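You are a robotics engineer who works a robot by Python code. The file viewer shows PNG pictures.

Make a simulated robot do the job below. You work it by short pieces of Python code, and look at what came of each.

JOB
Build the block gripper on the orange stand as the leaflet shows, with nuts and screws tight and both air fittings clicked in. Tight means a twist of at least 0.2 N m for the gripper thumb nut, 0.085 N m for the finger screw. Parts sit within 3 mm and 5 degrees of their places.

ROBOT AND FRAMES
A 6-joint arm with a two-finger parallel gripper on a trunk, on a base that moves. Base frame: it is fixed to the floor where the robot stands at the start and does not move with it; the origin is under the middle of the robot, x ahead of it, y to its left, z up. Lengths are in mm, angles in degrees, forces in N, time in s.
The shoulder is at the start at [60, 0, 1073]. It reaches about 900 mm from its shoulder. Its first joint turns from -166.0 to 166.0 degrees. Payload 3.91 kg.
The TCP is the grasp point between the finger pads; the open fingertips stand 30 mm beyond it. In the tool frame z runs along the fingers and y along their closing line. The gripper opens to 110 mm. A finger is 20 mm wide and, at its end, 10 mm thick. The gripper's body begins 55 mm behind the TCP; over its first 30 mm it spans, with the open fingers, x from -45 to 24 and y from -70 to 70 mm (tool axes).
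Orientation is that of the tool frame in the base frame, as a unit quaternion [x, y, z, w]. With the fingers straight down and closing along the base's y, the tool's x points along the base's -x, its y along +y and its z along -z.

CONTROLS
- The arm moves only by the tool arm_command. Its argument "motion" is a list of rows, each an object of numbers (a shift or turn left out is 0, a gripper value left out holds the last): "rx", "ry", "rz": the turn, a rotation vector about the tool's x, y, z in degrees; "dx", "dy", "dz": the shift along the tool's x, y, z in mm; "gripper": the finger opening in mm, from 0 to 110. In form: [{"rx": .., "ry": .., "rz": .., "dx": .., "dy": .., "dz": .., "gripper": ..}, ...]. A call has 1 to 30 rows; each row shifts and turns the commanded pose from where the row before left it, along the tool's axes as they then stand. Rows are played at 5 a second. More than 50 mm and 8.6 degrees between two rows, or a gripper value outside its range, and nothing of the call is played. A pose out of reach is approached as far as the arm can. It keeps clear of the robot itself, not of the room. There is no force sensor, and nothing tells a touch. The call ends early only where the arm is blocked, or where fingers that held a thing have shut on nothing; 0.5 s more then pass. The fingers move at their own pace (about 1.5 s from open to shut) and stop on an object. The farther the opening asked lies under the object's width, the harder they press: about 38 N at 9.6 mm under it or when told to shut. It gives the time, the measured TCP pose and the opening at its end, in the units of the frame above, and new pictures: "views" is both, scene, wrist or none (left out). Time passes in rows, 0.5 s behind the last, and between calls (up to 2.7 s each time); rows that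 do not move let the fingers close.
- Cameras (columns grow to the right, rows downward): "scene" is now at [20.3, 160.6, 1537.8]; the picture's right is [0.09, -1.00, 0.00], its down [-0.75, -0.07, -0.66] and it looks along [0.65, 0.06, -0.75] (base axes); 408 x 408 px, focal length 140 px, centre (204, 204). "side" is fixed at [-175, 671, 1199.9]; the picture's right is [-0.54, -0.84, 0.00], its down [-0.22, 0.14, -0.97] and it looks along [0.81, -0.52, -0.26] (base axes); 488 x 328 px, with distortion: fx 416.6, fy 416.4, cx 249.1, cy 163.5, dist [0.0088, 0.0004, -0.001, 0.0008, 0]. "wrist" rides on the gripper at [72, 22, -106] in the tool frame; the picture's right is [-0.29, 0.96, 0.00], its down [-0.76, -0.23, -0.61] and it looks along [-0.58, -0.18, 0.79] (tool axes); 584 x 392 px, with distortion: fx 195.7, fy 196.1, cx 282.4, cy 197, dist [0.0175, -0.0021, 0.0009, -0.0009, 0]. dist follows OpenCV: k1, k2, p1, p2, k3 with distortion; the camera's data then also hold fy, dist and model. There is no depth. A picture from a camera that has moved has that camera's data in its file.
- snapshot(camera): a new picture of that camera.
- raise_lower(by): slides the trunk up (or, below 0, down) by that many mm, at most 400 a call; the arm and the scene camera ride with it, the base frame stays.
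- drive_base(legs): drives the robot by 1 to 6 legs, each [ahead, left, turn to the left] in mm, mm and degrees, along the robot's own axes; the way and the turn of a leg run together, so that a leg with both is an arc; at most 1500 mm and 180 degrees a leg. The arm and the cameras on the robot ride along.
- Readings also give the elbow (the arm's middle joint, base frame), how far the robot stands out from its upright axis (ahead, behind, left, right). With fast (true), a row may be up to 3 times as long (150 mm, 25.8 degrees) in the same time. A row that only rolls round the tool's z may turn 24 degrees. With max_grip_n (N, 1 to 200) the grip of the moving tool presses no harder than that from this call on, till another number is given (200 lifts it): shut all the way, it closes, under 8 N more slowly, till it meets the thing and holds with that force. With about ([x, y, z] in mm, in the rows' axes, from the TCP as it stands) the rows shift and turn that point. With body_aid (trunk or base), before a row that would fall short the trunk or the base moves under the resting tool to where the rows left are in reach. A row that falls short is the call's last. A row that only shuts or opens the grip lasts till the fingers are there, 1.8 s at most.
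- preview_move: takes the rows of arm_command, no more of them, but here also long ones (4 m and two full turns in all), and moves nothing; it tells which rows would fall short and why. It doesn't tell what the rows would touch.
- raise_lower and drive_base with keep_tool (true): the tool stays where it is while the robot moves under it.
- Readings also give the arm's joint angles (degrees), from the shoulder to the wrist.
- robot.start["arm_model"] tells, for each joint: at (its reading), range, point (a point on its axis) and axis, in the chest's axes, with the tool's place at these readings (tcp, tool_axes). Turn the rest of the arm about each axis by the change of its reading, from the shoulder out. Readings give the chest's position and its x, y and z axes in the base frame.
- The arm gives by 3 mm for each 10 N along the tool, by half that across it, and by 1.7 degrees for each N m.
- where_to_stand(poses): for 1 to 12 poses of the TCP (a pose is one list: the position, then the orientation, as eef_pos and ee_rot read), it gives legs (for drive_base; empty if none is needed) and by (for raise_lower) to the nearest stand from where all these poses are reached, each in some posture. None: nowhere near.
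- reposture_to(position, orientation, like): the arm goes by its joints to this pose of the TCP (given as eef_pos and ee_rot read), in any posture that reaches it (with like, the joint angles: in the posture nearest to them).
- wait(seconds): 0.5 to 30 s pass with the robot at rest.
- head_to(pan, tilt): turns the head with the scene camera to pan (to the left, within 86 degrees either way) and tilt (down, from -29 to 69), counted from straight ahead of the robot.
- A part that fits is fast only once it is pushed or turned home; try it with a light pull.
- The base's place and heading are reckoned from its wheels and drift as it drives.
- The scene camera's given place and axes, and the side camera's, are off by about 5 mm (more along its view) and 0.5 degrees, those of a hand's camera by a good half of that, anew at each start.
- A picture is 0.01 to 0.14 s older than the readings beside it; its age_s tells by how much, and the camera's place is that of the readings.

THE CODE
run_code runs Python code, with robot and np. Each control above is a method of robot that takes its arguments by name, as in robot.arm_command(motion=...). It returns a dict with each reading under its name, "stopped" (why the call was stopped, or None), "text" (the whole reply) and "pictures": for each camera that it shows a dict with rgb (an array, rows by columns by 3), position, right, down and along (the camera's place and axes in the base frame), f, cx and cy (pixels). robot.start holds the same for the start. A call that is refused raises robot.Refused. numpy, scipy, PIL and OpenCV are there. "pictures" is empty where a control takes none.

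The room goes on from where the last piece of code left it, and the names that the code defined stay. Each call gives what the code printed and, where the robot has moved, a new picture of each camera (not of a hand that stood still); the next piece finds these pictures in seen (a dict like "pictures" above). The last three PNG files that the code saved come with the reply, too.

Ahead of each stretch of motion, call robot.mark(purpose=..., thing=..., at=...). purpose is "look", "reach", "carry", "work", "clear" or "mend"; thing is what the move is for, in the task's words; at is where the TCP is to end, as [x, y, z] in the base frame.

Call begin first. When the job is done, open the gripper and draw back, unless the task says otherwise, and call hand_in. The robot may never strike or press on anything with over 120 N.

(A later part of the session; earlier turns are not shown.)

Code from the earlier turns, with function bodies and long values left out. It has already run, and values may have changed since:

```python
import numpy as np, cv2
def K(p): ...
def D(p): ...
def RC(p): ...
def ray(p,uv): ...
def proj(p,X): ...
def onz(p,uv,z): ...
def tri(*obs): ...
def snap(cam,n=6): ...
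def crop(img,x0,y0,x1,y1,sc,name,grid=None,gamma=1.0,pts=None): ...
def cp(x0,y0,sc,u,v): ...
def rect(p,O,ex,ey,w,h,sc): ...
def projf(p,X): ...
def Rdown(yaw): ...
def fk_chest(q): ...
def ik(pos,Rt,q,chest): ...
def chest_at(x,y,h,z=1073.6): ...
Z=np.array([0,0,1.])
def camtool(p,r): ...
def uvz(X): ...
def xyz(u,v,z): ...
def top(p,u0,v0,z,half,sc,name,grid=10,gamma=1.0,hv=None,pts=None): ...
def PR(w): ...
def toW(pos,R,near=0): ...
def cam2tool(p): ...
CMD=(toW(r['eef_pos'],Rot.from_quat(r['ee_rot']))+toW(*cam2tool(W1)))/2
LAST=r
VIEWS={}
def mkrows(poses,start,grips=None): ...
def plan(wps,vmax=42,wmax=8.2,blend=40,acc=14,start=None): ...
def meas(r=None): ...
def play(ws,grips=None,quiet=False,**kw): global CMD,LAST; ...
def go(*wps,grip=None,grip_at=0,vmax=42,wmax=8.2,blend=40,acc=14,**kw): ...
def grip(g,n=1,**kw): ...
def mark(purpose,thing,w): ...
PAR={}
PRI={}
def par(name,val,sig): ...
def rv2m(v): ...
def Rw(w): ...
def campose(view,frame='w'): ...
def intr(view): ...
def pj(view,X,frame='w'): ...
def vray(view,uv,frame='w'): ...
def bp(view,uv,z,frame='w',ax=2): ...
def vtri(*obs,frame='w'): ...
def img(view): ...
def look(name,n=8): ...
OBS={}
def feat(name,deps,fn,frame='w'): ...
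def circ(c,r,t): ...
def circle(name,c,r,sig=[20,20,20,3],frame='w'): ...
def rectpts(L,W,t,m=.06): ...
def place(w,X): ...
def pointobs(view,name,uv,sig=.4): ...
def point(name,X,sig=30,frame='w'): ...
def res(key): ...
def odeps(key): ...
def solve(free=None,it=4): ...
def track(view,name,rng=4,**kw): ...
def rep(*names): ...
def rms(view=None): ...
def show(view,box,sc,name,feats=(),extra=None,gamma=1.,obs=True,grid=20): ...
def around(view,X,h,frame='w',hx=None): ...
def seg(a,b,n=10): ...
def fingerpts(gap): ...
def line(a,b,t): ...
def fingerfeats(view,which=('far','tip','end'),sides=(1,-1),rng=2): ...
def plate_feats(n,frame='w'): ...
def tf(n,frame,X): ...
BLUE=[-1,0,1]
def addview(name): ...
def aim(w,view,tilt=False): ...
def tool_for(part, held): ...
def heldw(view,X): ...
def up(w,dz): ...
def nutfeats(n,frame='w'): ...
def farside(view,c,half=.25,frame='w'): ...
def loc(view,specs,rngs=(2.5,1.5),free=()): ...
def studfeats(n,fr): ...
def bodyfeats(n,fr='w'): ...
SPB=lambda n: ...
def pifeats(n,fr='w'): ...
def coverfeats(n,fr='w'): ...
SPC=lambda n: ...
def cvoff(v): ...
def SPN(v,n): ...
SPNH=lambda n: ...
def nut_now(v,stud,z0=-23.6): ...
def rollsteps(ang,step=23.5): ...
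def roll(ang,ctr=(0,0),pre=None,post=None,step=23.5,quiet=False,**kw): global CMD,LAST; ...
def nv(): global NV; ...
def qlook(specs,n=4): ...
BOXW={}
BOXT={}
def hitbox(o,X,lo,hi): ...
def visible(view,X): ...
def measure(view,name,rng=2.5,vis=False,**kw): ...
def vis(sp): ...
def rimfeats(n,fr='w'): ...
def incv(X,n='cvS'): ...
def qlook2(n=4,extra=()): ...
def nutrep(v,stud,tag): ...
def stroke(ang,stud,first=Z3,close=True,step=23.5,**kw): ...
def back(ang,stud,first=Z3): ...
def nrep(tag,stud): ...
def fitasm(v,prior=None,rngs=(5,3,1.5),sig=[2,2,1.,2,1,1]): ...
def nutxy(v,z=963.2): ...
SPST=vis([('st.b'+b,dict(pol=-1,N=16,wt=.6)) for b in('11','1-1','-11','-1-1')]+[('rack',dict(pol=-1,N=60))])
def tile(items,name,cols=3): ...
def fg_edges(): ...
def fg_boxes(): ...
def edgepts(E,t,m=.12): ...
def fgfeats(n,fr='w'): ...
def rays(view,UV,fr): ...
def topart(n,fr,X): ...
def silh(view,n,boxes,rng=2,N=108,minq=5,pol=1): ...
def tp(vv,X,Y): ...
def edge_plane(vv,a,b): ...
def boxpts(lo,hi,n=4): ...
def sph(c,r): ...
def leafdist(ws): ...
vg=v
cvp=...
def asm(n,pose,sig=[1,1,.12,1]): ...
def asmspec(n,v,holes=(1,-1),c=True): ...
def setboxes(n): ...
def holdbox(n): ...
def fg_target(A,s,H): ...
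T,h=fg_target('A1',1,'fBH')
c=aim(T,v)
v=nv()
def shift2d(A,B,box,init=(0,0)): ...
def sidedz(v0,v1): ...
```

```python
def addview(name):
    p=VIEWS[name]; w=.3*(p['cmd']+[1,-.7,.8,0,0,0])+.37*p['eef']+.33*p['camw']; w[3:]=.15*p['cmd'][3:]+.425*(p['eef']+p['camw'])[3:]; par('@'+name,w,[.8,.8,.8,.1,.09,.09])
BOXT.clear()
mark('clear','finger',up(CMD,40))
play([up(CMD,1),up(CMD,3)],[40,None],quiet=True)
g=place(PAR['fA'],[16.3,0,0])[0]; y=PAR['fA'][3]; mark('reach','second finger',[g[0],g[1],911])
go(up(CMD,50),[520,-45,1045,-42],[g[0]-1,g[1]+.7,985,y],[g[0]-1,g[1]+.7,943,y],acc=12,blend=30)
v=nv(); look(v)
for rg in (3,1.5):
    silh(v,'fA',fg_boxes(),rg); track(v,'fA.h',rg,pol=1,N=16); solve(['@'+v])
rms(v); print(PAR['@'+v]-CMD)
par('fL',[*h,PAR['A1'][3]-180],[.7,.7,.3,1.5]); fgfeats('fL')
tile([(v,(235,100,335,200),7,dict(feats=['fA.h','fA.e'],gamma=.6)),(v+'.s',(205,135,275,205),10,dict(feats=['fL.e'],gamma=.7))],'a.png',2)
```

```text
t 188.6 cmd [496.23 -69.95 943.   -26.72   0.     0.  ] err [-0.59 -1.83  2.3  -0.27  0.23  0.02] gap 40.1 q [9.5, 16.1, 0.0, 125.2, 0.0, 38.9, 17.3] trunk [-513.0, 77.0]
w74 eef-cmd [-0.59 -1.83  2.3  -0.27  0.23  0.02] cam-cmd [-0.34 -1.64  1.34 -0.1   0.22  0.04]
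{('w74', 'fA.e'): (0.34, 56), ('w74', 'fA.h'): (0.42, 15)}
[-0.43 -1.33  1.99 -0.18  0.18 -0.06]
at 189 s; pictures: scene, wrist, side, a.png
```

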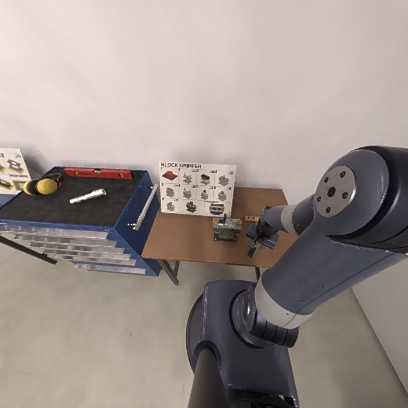

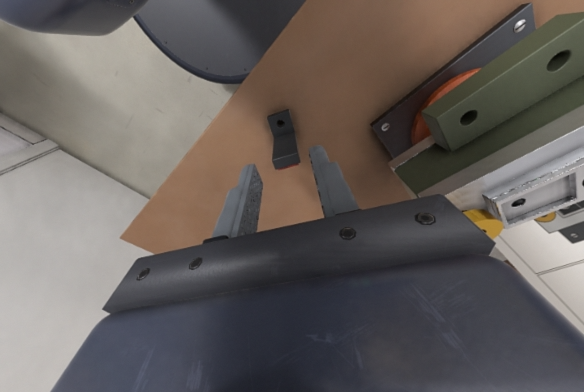

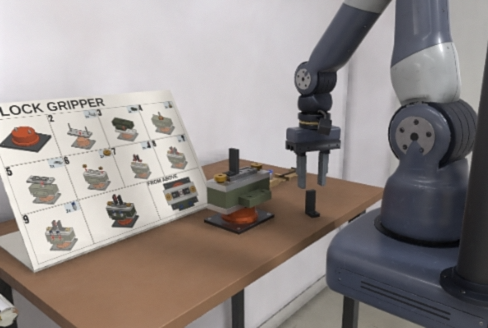

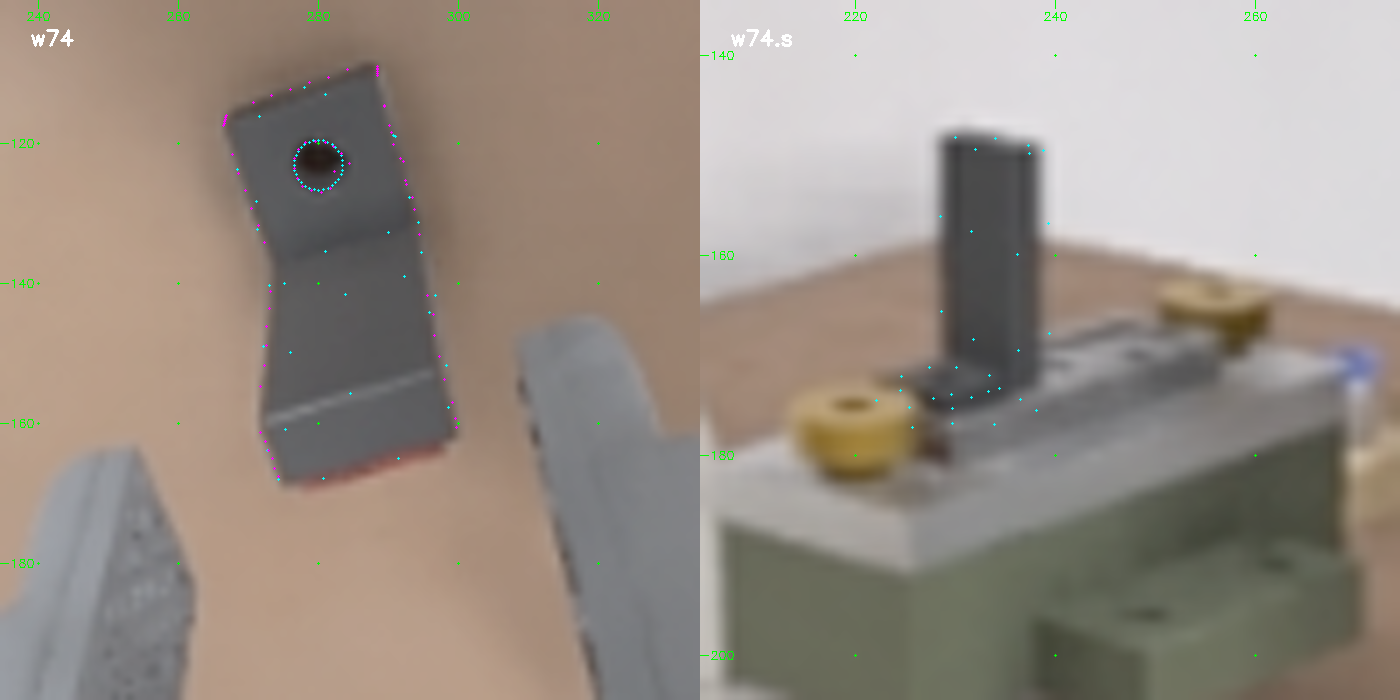

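```python
go(aim([g[0],g[1],910.5,y],v),grip=32,acc=8)
grip(0,1)
vg=v=nv(); look(v); loc(v,SPST+asmspec('A1',v,holes=(),c=False)[1:])
par('fAH',[-16.3,0,849-PAR['@'+v][2],0,0,0],[2,.15,.7,.3,.5,.2]); fgfeats('fAH','t')
for rg in (3,1.5):
    track(v,'fAH.h',rg,pol=1,N=16); solve(['fAH'])
silh(vg,'fAH',fg_boxes(),1.5); solve(['fAH']); rep('fAH'); holdbox('fAH')
BOXW['fL']=(PAR['fL'][:4].copy(),np.array([10.5,-12,0]),np.array([25,12,56])); BOXW['fLf']=(PAR['fL'][:4].copy(),np.array([-9.5,-12,0]),np.array([22,12,7]))
if 19<LAST['finger_gap']<23:
    T,h=fg_target('A1',-1,'fAH'); mark('carry','second finger',T); c0=CMD.copy(); T0=T-[.5,-.8,1,0]
    go(c0+[0,0,50,5,0,0],[560,-15,1052,85],up(T0,36)+[0,-3,0,0],up(T0,17),acc=10,vmax=36,blend=35)
    v=nv(); look(v); loc(v,SPST+asmspec('A1',v,holes=(-1,)),free=['A1','bdrel','nutrel']); rep('A1','bdrel','nutrel')
    T,h=fg_target('A1',-1,'fAH'); print('off',h-heldw(v,PAR['fAH'][:3]))
    go(up(aim(T,v),7),acc=5)
    v=nv(); look(v); loc(v,SPST+asmspec('A1',v,holes=()),free=['A1','bdrel','nutrel']); T,h=fg_target('A1',-1,'fAH')
    print('off',h-heldw(v,PAR['fAH'][:3]),T[3]-PAR['@'+v][3])
    tile([(vg,(245,100,325,215),7,dict(feats=['fAH.h','fAH.e'],gamma=.6)),(v,(225,70,345,215),7,dict(feats=['fAH.h','fAH.e','A1.rect','A1.pk-1','A1.no-1'],gamma=.6))],'a.png',2)
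```

```text
t 189.7 cmd [497.65 -69.32 908.51 -26.53   0.     0.  ] err [ 0.75 -1.67  2.19 -0.46  0.23  0.02] gap 32.0 q [9.1, 23.1, 0.0, 126.2, 0.0, 31.0, 17.8] trunk [-513.0, 77.0]
t 190.5 cmd [497.65 -69.32 908.51 -26.53   0.     0.  ] err [-0.31 -0.39  1.69  0.23  0.11  0.12] gap 20.8 q [9.2, 22.9, 0.0, 126.2, 0.0, 31.2, 17.1] trunk [-513.0, 77.0]
w75 eef-cmd [-0.31 -0.39  1.69  0.23  0.11  0.12] cam-cmd [ 1.39 -2.48  2.18  0.24  0.18  0.06]
w75 true-cmd [ 0.16 -0.87  3.88  0.19  0.19  0.32]
{('w75', 'st.b-11'): (0.4, 15), ('w75', 'st.b-1-1'): (0.51, 16), ('w75', 'A1.p-1'): (0.52, 16)}
fAH [-15.68  -0.32 -62.96  -0.11   0.33  -0.01] +- [0.15 0.07 0.44 0.22 0.46 0.19]
t 194.8 cmd [ 593.83   43.52 1033.25   89.61    0.      0.  ] err [-0.55 -0.77  2.15 -0.15  0.09  0.07] gap 20.7 q [-11.6, 17.4, 0.0, 101.4, -0.1, 61.1, -78.0] trunk [-513.0, 77.0]
w76 eef-cmd [-0.55 -0.77  2.15 -0.15  0.09  0.07] cam-cmd [ 0.34 -1.49  1.51  0.06  0.13  0.05]
w76 true-cmd [ 1.36 -0.98  1.68 -0.06 -0.06 -0.15]
{('w76', 'st.b-1-1'): (0.29, 16), ('w76', 'rack'): (0.14, 22), ('w76', 'A1.rect'): (0.48, 24), ('w76', 'A1.p1'): (0.28, 16), ('w76', 'A1.p-1'): (0.26, 16), ('w76', 'A1.no-1'): (0.2, 22), ('w76', 'A1.ni-1'): (0.23, 16)}
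A1 [594.85  58.24 948.34  89.51] +- [0.06 0.04 0.09 0.08]
bdrel [ -0.37  -0.74 -11.17  -0.05] +- [0.15 0.08 0.1  0.17]
nutrel [ 56.62  -0.16 -56.98  -0.21  14.63] +- [0.07 0.09 0.11 0.12 0.16]
off [ -0.65   0.12 -17.71]
t 195.9 cmd [ 593.     43.7  1022.52   89.68    0.      0.  ] err [-0.13 -0.93  1.28 -0.22  0.09  0.07] gap 20.7 q [-11.6, 18.2, 0.0, 102.6, -0.1, 59.1, -77.9] trunk [-513.0, 77.0]
w77 eef-cmd [-0.13 -0.93  1.28 -0.22  0.09  0.07] cam-cmd [ 0.16 -0.48  2.26 -0.05  0.09 -0.03]
w77 true-cmd [ 0.25 -1.37  1.97 -0.18 -0.07 -0.16]
{('w77', 'st.b-1-1'): (0.35, 16), ('w77', 'rack'): (0.11, 22), ('w77', 'A1.rect'): (0.59, 21), ('w77', 'A1.p1'): (0.17, 12), ('w77', 'A1.p-1'): (0.28, 15), ('w77', 'A1.no-1'): (0.17, 22), ('w77', 'A1.ni-1'): (0.21, 15)}
off [ 1.33  0.34 -7.26] 0.12855345574413946
at 196 s; pictures: scene, wrist, side, a.png
```

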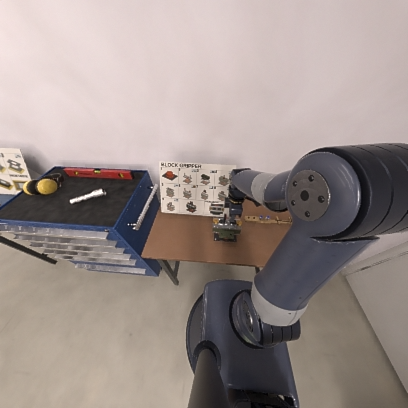

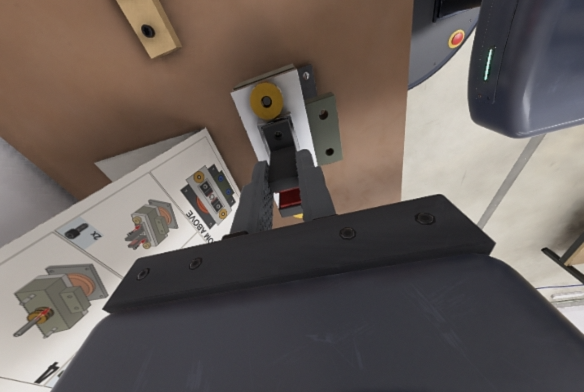

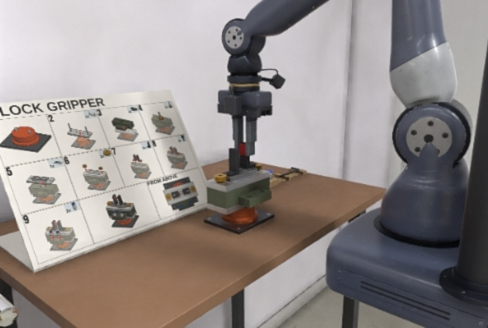

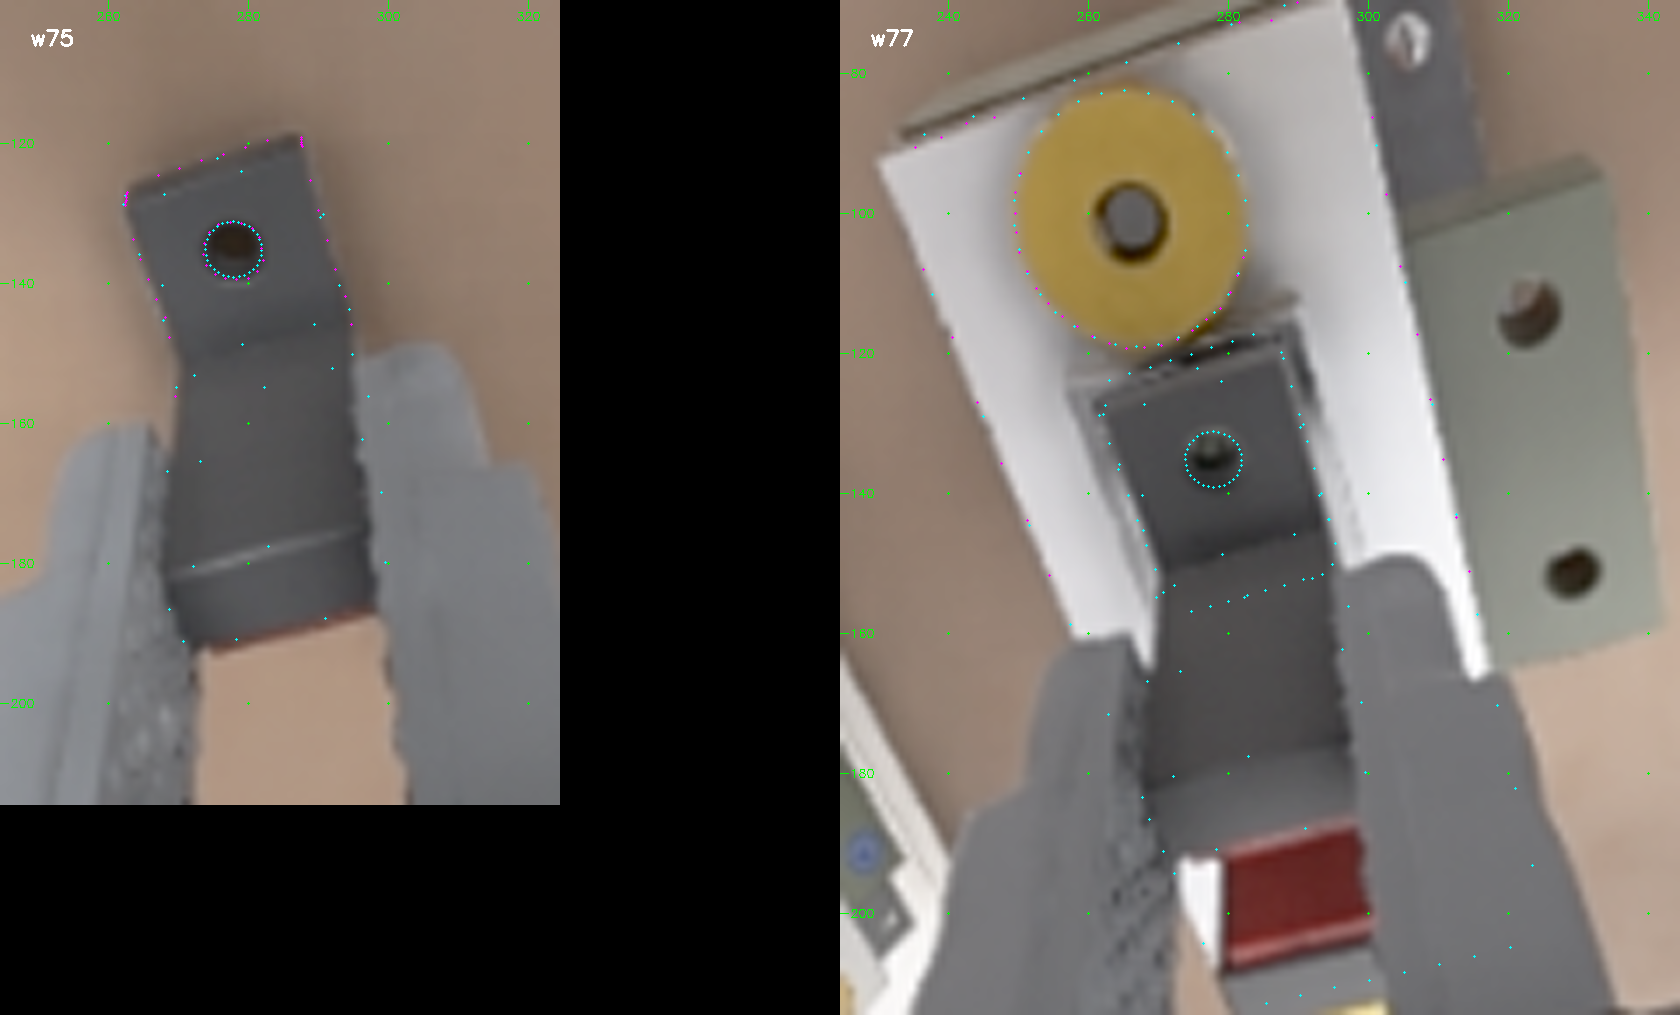

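```python
par('fAH',[-16.5,0,-61.2,0,0,0],[2,.15,.15,.3,.5,.2]); solve(['fAH']); rep('fAH')
OBS[(v,'A1.rect')]['w']*=.6; solve(['@'+v])
T,h=fg_target('A1',-1,'fAH'); print('off',h-heldw(v,PAR['fAH'][:3]))
go(up(aim(T,v),5.7))
v=qlook(SPST+asmspec('A1',v,holes=()),6); e=h-heldw(v,PAR['fAH'][:3]); print('off',e); v0=v
if np.abs(e[:2]).max()<.8:
    c=aim(T,v); go(up(c,4.8),up(c,-1),vmax=2.5,acc=2,blend=1)
    v=qlook(SPST+asmspec('A1',v,holes=()),6); print('off',h-heldw(v,PAR['fAH'][:3]),sidedz(v0,v))
show(v,(225,70,345,215),6,'a.png',['fAH.h','A1.pk-1'],gamma=.7)
```

```text
fAH [-16.2   -0.12 -61.26  -0.01   0.28  -0.06] +- [0.08 0.05 0.15 0.22 0.46 0.19]
off [ 1.51  0.82 -8.93]
t 196.3 cmd [ 594.33   44.59 1019.28   89.71    0.      0.  ] err [ 0.27 -1.    2.32 -0.26  0.09  0.07] gap 20.7 q [-11.7, 18.9, 0.0, 102.4, -0.1, 58.6, -77.9] trunk [-513.0, 77.0]
off [-0.7  -0.11 -5.24]
t 197.3 cmd [ 593.39   44.56 1013.02   89.78    0.      0.  ] err [ 0.07 -0.61  4.88 -0.33  0.09  0.07] gap 20.7 q [-11.6, 19.2, 0.0, 103.0, 0.0, 57.7, -77.9] trunk [-513.0, 77.0]
off [ 0.04 -0.04 -1.24] (np.float64(-3.74805765609532), 0.9726017761259158)
at 197 s; pictures: scene, wrist, side, a.png
```

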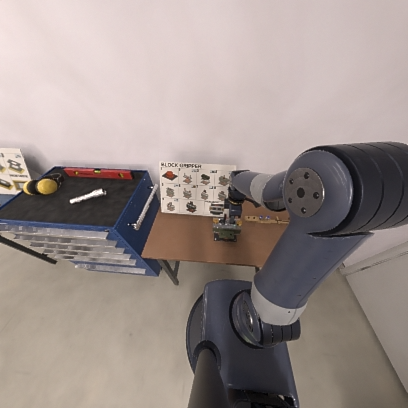

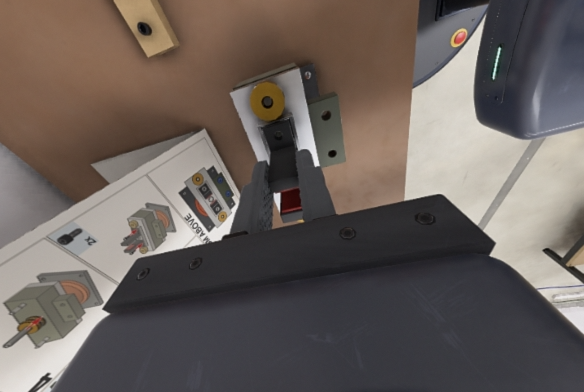

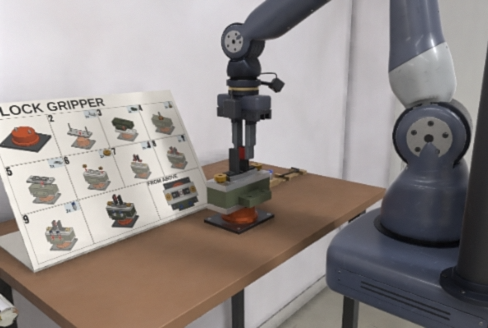

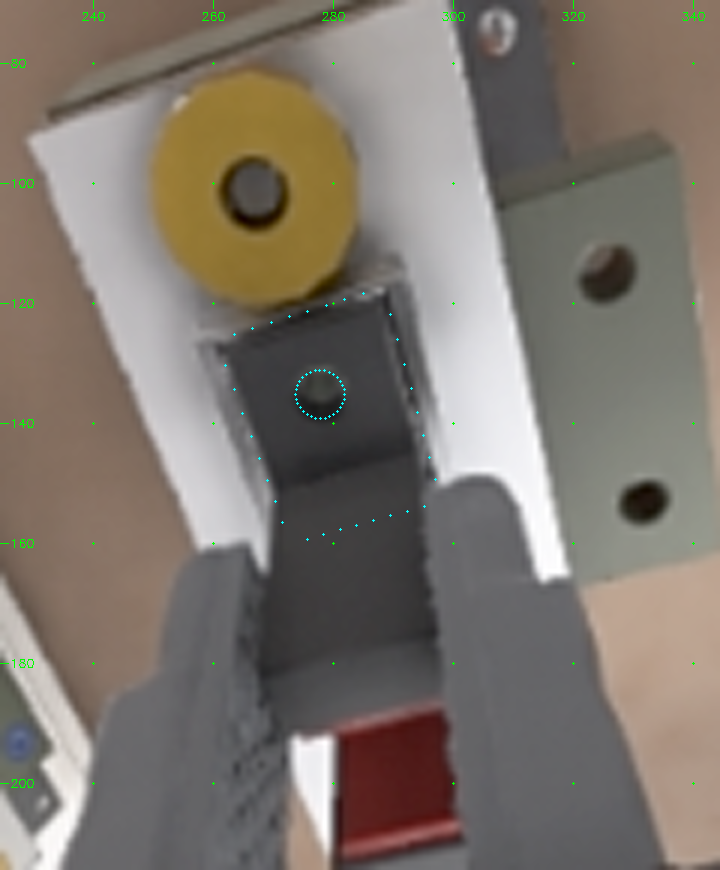

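```python
BOXT.clear(); par('fR',[*h,PAR['A1'][3]],[.7,.7,1.,1.5]); fgfeats('fR')
mark('clear','second finger',up(CMD,40))
play([up(CMD,2),up(CMD,4),up(CMD,16),up(CMD,30),up(CMD,38)],[36,None,None,None,None],quiet=True)
BOXW['fR']=(PAR['fR'][:4].copy(),np.array([10.5,-12,0]),np.array([25,12,56])); BOXW['fRf']=(PAR['fR'][:4].copy(),np.array([-9.5,-12,0]),np.array([22,12,6.5]))
BOXW['fLf']=(PAR['fL'][:4].copy(),np.array([-9.5,-12,0]),np.array([22,12,6.5]))
v=nv(); look(v); loc(v,SPST+asmspec('A1',v,holes=(),c=False),free=['A1']); vf=v
def fitfinger(vv,n,hole=True):
    keep={k:BOXW.pop(k) for k in (n,n+'f')}
    for rg in (2,1.3):
        silh(vv,n,fg_boxes(),rg,minq=12)
        if hole: track(vv,n+'.h',rg,pol=1,N=16,minq=3)
        solve([n])
    BOXW.update(keep)
fitfinger(v,'fR'); rep('fR','A1'); print(incv(PAR['fR'][:3],'A1'))
s2=PAR['sc2']; mark('reach','finger screw',[s2[0],s2[1]-5,900])
go([640,-40,1050,90],[s2[0]-1,s2[1]-4,965,90],[s2[0]-1,s2[1]-4,912,90],grip=24,acc=12)
v=nv(); look(v); loc(v,SPST)
tile([(vf,(235,80,345,200),6,dict(feats=['fR.h','fR.e','fL.e'],gamma=.6)),(v+'.s',(205,135,275,205),10,dict(feats=['fL.e','fR.e'],gamma=.7))],'a.png',2)
show(v,(225,60,345,210),7,'b.png',['sc1','sc2','ft1','ft2','rack'],gamma=.6)
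```

```text
w80 eef-cmd [ 0.9  -1.61  1.48  0.09  0.18  0.14] cam-cmd [ 2.59 -2.94  2.38  0.04  0.09  0.03]
w80 true-cmd [ 1.9  -1.97  1.02 -0.02  0.07 -0.07]
{('w80', 'st.b-1-1'): (0.23, 16), ('w80', 'rack'): (0.09, 23), ('w80', 'A1.rect'): (0.46, 33), ('w80', 'A1.p1'): (0.34, 16), ('w80', 'A1.no1'): (0.17, 18), ('w80', 'A1.ni1'): (0.15, 10), ('w80', 'A1.p-1'): (0.38, 14), ('w80', 'A1.no-1'): (0.29, 22), ('w80', 'A1.ni-1'): (0.24, 16)}
fR [594.63  26.66 956.24  90.94] +- [0.12 0.18 0.63 0.33]
A1 [594.84  58.27 948.33  89.51] +- [0.02 0.02 0.04 0.02]
[-31.62  -0.06   7.91]
t 200.9 cmd [ 694.97 -113.06  912.     90.      0.      0.  ] err [-2.64 -1.88  0.6  -0.2   0.14 -0.18] gap 23.8 q [10.8, 42.8, 0.0, 87.9, -0.1, 49.2, -100.5] trunk [-513.0, 77.0]
w81 eef-cmd [-2.64 -1.88  0.6  -0.2   0.14 -0.18] cam-cmd [-1.4  -2.97  0.72 -0.19  0.14  0.01]
w81 true-cmd [-0.84 -2.43 -1.12 -0.14  0.12 -0.08]
{('w81', 'rack'): (0.2, 28)}
at 201 s; pictures: scene, wrist, side, a.png, b.png
```

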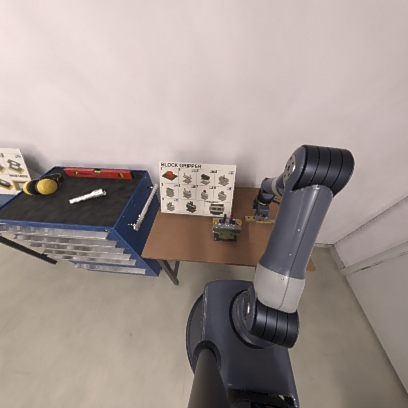

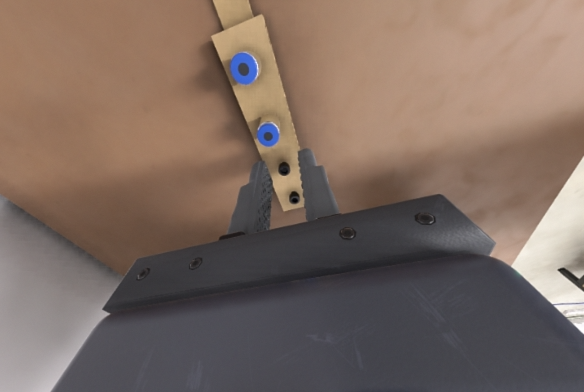

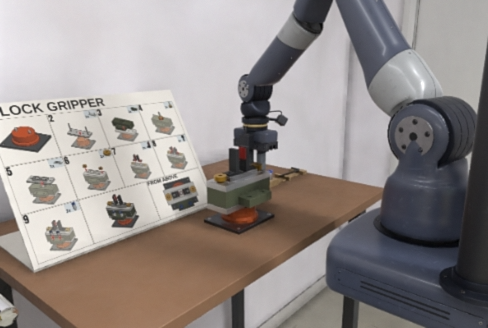

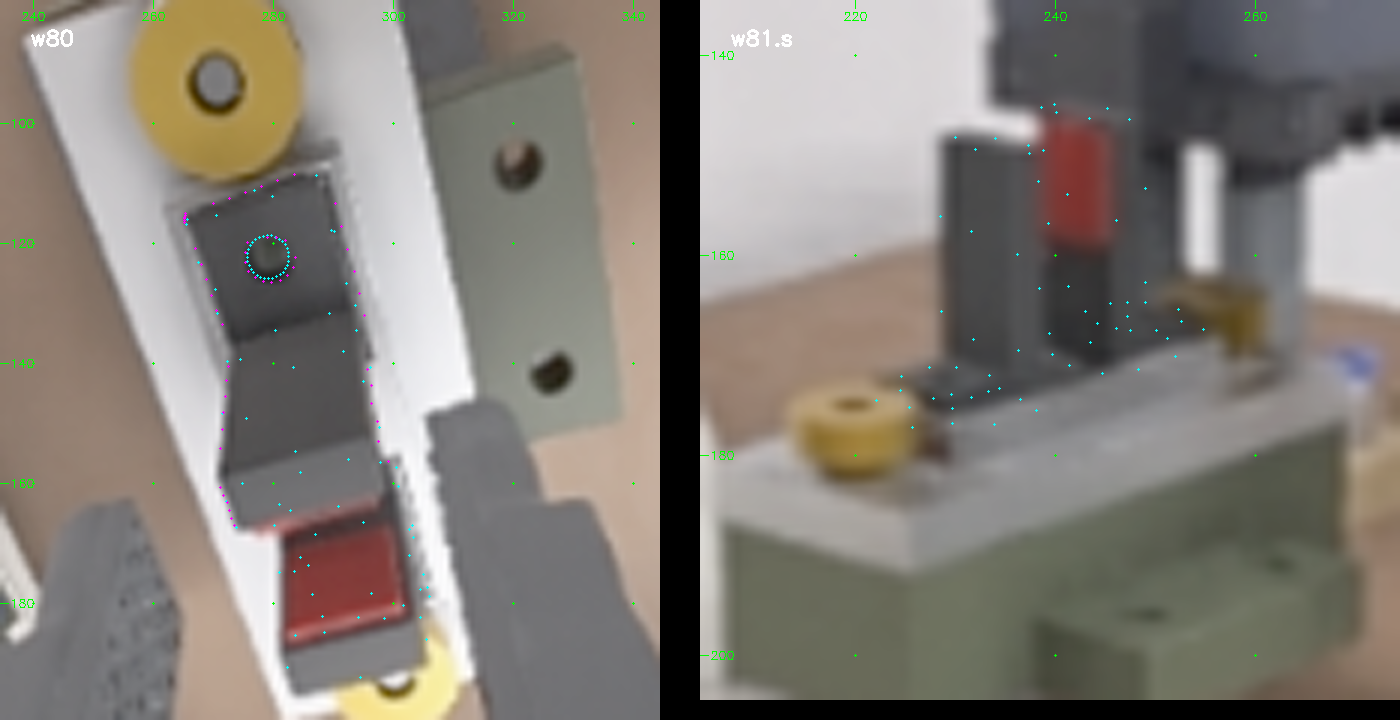

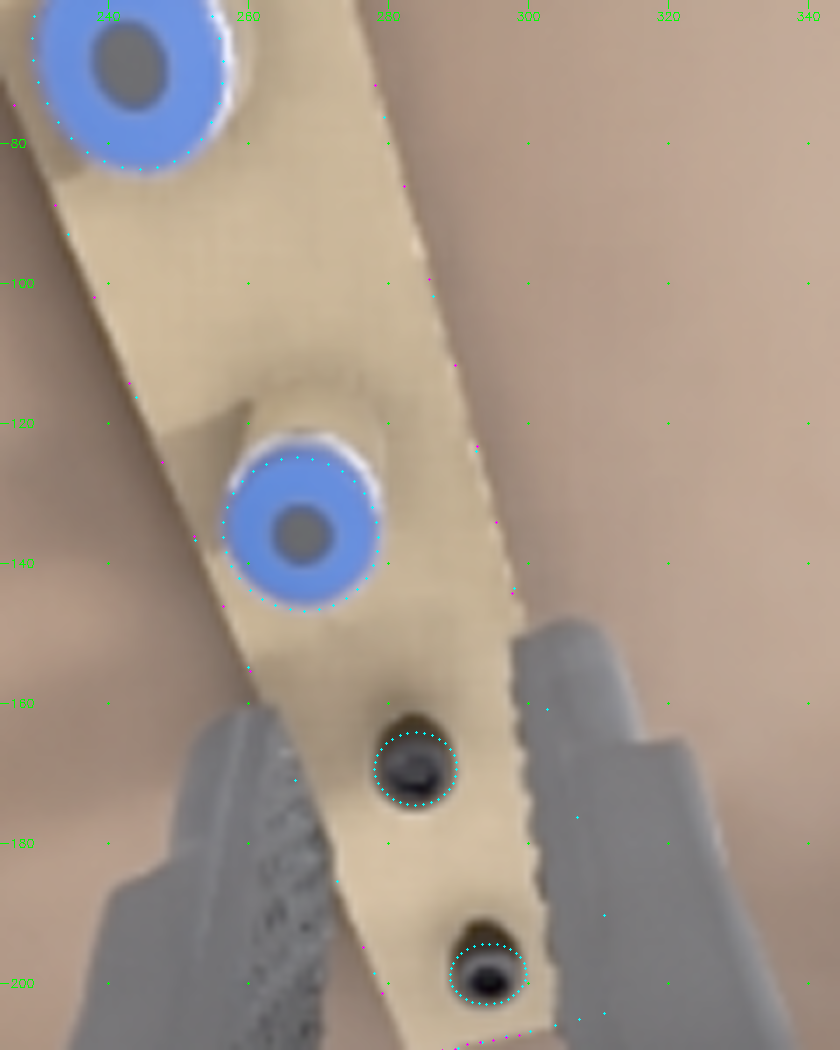

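```python
par('fR',[*h,PAR['A1'][3]],[.7,.7,.3,1.5]); fitfinger(vf,'fR'); rep('fR')
for vv in (v,'w31','w37','w59','w44','w69','w39','w77'):
    for n in('sc1','sc2'): track(vv,n,2,pol=1,N=20,tr=farside(vv,PAR[n],.27),vis=True,minq=20)
    for n in('ft1','ft2'): track(vv,n,2,pol=-1,N=20,chan=BLUE,tr=farside(vv,PAR[n],.27),vis=True,minq=20)
OBS.pop(('w1','sc1'),None);OBS.pop(('w1','sc2'),None)
solve(['@'+v,'sc1','sc2','ft1','ft2','rack']); rep('@'+v,'sc1','sc2','ft1','ft2','rack')
show(vf+'.s',(215,135,262,185),20,'a.png',extra=pj(vf+'.s',np.vstack([place(PAR[n],edgepts(fg_edges(),(np.arange(108)+.5)/108)) for n in('fL','fR')])),gamma=.7)
tile([('w2.s',(236,176,260,196),20,dict(feats=['sc1','sc2','rack'],gamma=.6))]+[(vv,around(vv,PAR['sc2'][:3],14),18,dict(feats=['sc2'],gamma=.45,obs=False)) for vv in('w2','w31','w59','w44',v)],'b.png')
```

```text
fR [594.9   27.05 954.51  90.84] +- [0.07 0.11 0.28 0.27]
@w81 [ 693.96 -115.94  911.22   89.93    0.08   -0.09] +- [0.07 0.07 0.16 0.05 0.08 0.08]
sc1 [695.87 -77.14 873.58   4.84] +- [0.04 0.04 0.09 0.04]
sc2 [ 696.05 -109.08  874.04    4.77] +- [0.04 0.04 0.09 0.04]
ft1 [ 696.3  -144.96  889.36    7.11] +- [0.04 0.05 0.09 0.04]
ft2 [ 696.51 -182.53  890.34    7.04] +- [0.05 0.05 0.08 0.04]
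rack [ 696.1  -131.09  864.56    0.43   32.45  144.41] +- [0.02 0.04 0.04 0.03 0.04 0.06]
at 201 s; pictures: a.png, b.png
```

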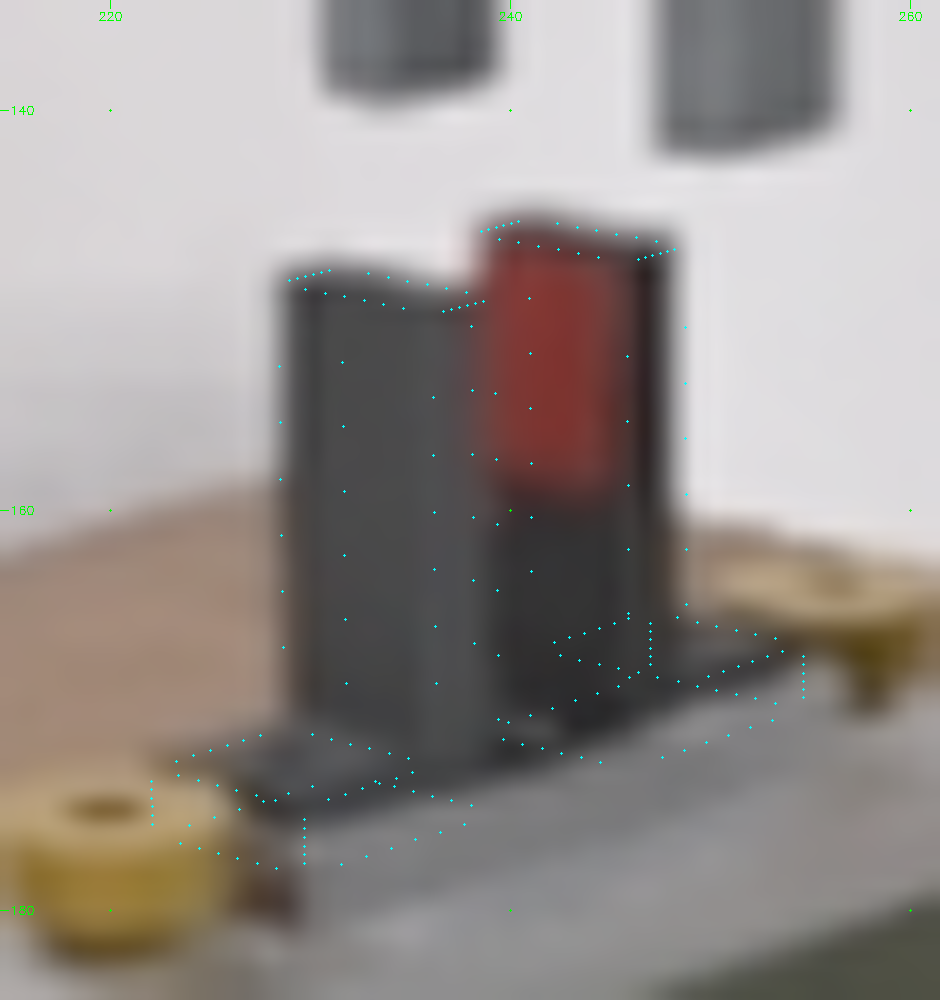

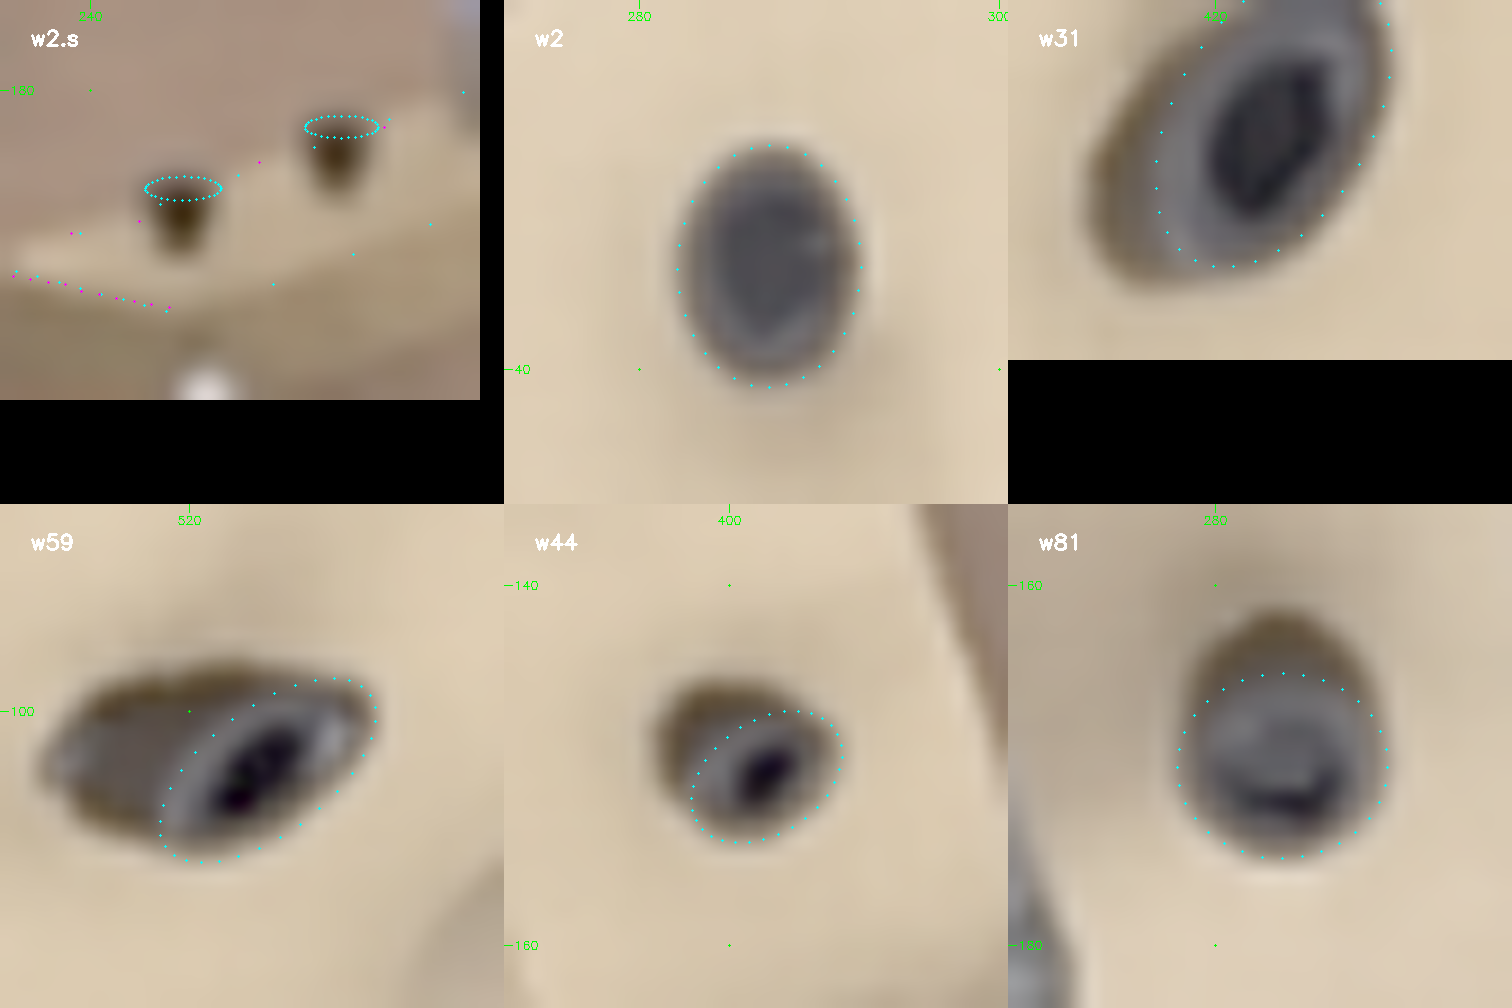

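```python
def rackspec(vv,screws=('sc1','sc2'),fits=('ft1','ft2')):
    return vis([('rack',dict(pol=-1,N=60))]+[(n,dict(pol=1,N=20,tr=farside(vv,PAR[n],.27),minq=20)) for n in screws]+[(n,dict(pol=-1,N=20,chan=BLUE,tr=farside(vv,PAR[n],.27),minq=20)) for n in fits])
def qlook(specs,n=6,free=()):
    import io,contextlib
    v=nv()
    with contextlib.redirect_stdout(io.StringIO()):
        look(v,n); loc(v,specs(v) if callable(specs) else specs,free=free)
    return v
s2=PAR['sc2']; T=np.array([s2[0],s2[1]-5,899.7,90])
go(aim(T,v),grip=18,acc=5)
v=qlook(rackspec); e=T-PAR['@'+v][:4]; print(e)
if np.abs(e[:3]).max()<2.5:
    c=CMD.copy(); c[:3]+=e[:3]*.8
    play([c,c,c],[None,0,None],max_grip_n=25)
    vg=v=qlook(lambda vv:rackspec(vv,('sc1',))); print(T-PAR['@'+v][:4])
show(v,(260,145,310,205),14,'a.png',['sc2'],gamma=.5)
```

```text
t 201.8 cmd [ 697.06 -111.19  900.48   90.07    0.      0.  ] err [-1.03 -1.03  0.82 -0.28  0.23 -0.12] gap 17.7 q [10.3, 44.4, 0.0, 87.6, -0.2, 48.1, -100.0] trunk [-513.0, 77.0]
[-1.06 -1.35 -0.8   0.21]
t 203.1 cmd [ 696.21 -112.27  899.84   90.07    0.      0.  ] err [ 0.6  -1.46  0.66  0.3   0.29 -0.21] gap 8.5 q [10.5, 44.5, 0.0, 87.5, -0.2, 48.1, -100.7] trunk [-513.0, 77.0]
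[-0.87  0.45  0.13 -0.35]
at 203 s; pictures: scene, wrist, side, a.png
```

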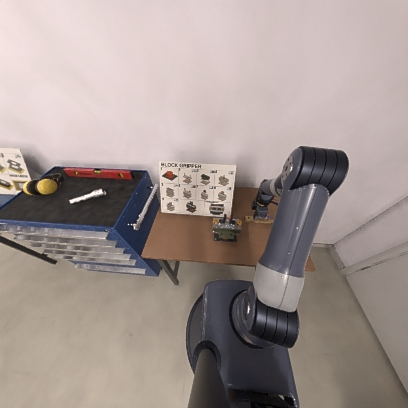

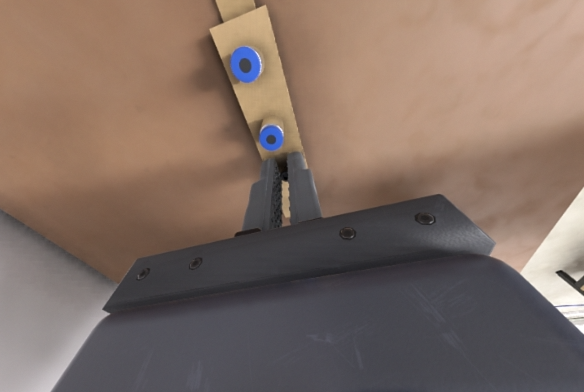

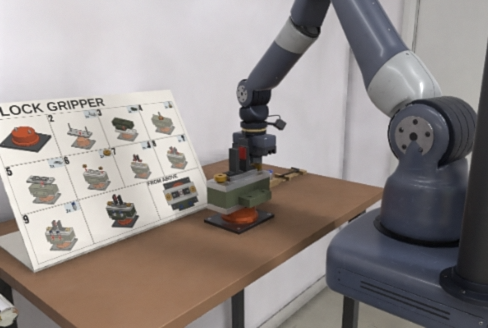

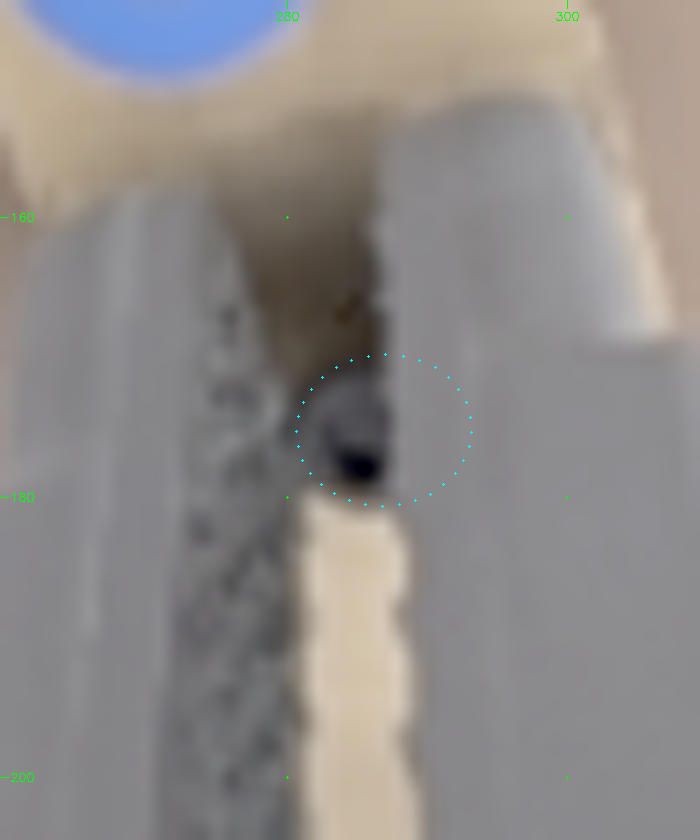

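```python
hR=PAR['fR'][:3]; mark('carry','finger screw',[hR[0],hR[1]-5.6,998]); c0=CMD.copy()
ws=np.vstack([[c0+[-.5,0,3,0,0,0],c0+[-.5,0,9,0,0,0]],plan([c0+[-.5,0,60,0,0,0],[620,-25,1035,89.6],[597,12,1030,89.5]],acc=11,vmax=36,blend=30,start=c0+[-.5,0,9,0,0,0])])
play(ws)
SPX=lambda vv:SPST+asmspec('A1',vv,holes=(),c=False)
v=qlook(SPX,8)
par('scdim',[4.8,6,3,14],[.1,.3,.1,3])
def screwpts(n,L=None):
    r,hh,rs,L_=PAR['scdim']; t=np.arange(16)/16
    return tf(n,'t',np.vstack([circ([0,0,0],r,t),circ([0,0,-hh],r,t),circ([0,0,-hh-(L or L_)],rs,t)]))
par('s2H',[5.6,0,-25.6,0,0,0],[.5,.1,.4,.01,3,1])
tile([(v,(262,145,306,195),16,dict(extra=pj(v,screwpts('s2H'),'t'),gamma=.5)),(v+'.s',around(v+'.s',[0,0,35],16,'t'),25,dict(extra=pj(v+'.s',screwpts('s2H'),'t'),gamma=.8))],'a.png',2)
```

```text
t 205.7 cmd [ 597.    12.  1030.    89.5    0.     0. ] err [ 1.09 -1.23  0.5  -0.21  0.16 -0.02] gap 8.5 q [-6.4, 17.8, 0.0, 102.0, 0.0, 60.2, -83.0] trunk [-513.0, 77.0]
at 206 s; pictures: scene, wrist, side, a.png
```

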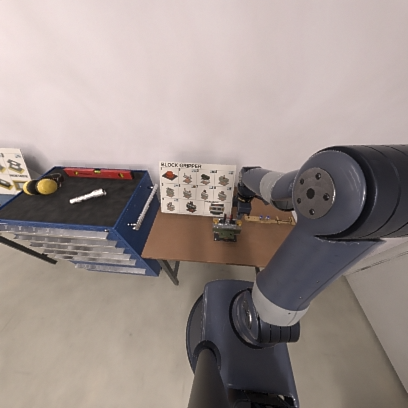

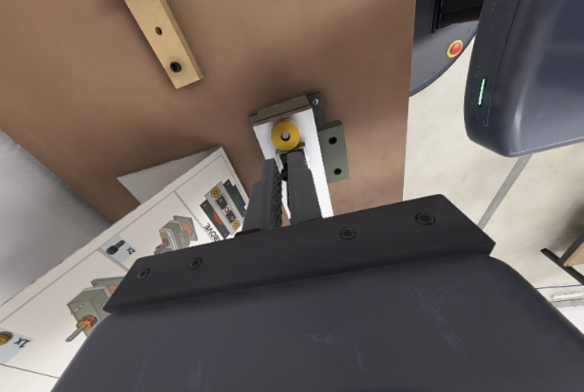

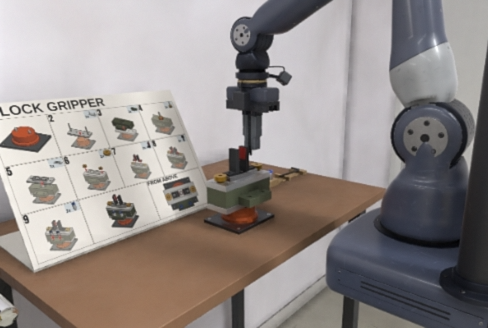

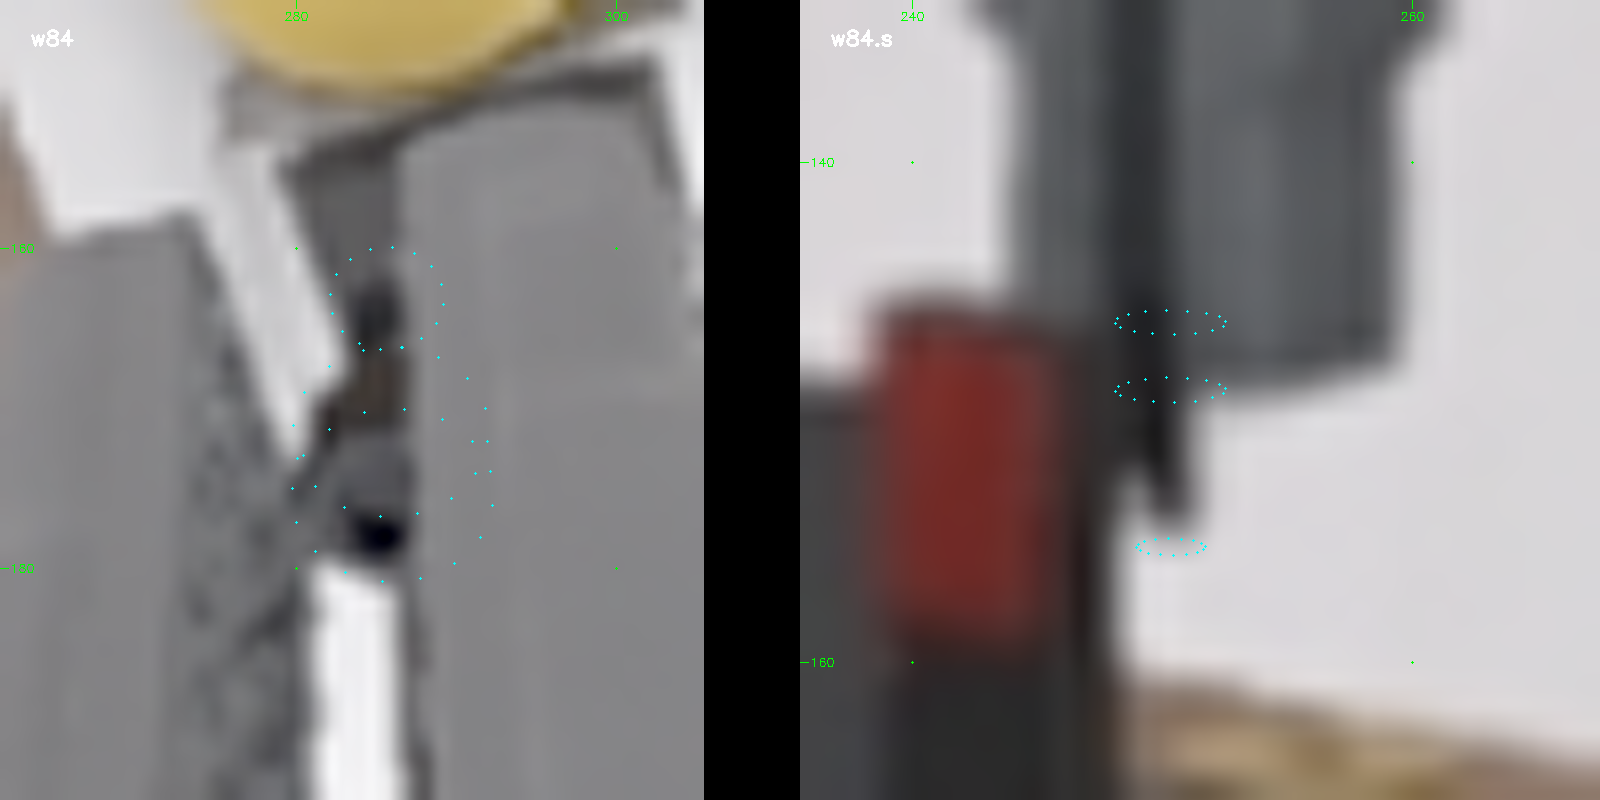

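```python
PAR['scdim'][3]=12.5
def screw_in(H,hole,yaw,v):
    T=tool_for([hole[0],hole[1],961.7+18.5,yaw],PAR[H]); tip=PAR[H][:3]-[0,0,18.5]
    c=aim(T,v); go(up(c,12),up(c,4),acc=6,blend=6)
    v=qlook(SPX); e=np.r_[hole[:2],961.7]-heldw(v,tip); print('off',e)
    if np.hypot(*e[:2])>.5:
        go(up(aim(T,v),2)); v=qlook(SPX); e=np.r_[hole[:2],961.7]-heldw(v,tip); print('off',e)
    return v,T,e
holeR=(PAR['fR'][:3]+place(PAR['A1'],[-31,0,6])[0])/2; print(PAR['fR'][:3],holeR)
v,T,e=screw_in('s2H',holeR,89.5,v)
tile([(v,(250,120,320,200),10,dict(extra=pj(v,screwpts('s2H'),'t'),feats=['fR.h','A1.no-1'],gamma=.5)),(v+'.s',around(v+'.s',[0,0,35],16,'t'),25,dict(extra=pj(v+'.s',screwpts('s2H'),'t'),gamma=.6))],'a.png',2)
```

```text
[594.9   27.05 954.51] [594.74  27.16 954.42]
t 206.8 cmd [ 592.91   23.38 1009.87   89.75    0.      0.  ] err [ 0.23 -1.8   0.43 -0.05 -0.09 -0.07] gap 8.5 q [-8.3, 19.2, 0.0, 104.1, 0.0, 56.7, -81.6] trunk [-513.0, 77.0]
off [ 1.38 -0.2  -5.26]
t 207.3 cmd [ 594.06   23.3  1006.63   89.56    0.      0.  ] err [ 0.31 -1.47  0.57  0.15 -0.09 -0.07] gap 8.5 q [-8.1, 19.8, 0.0, 104.1, 0.0, 56.1, -81.7] trunk [-513.0, 77.0]
off [-0.11  0.25 -1.46]
at 207 s; pictures: scene, wrist, side, a.png
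```

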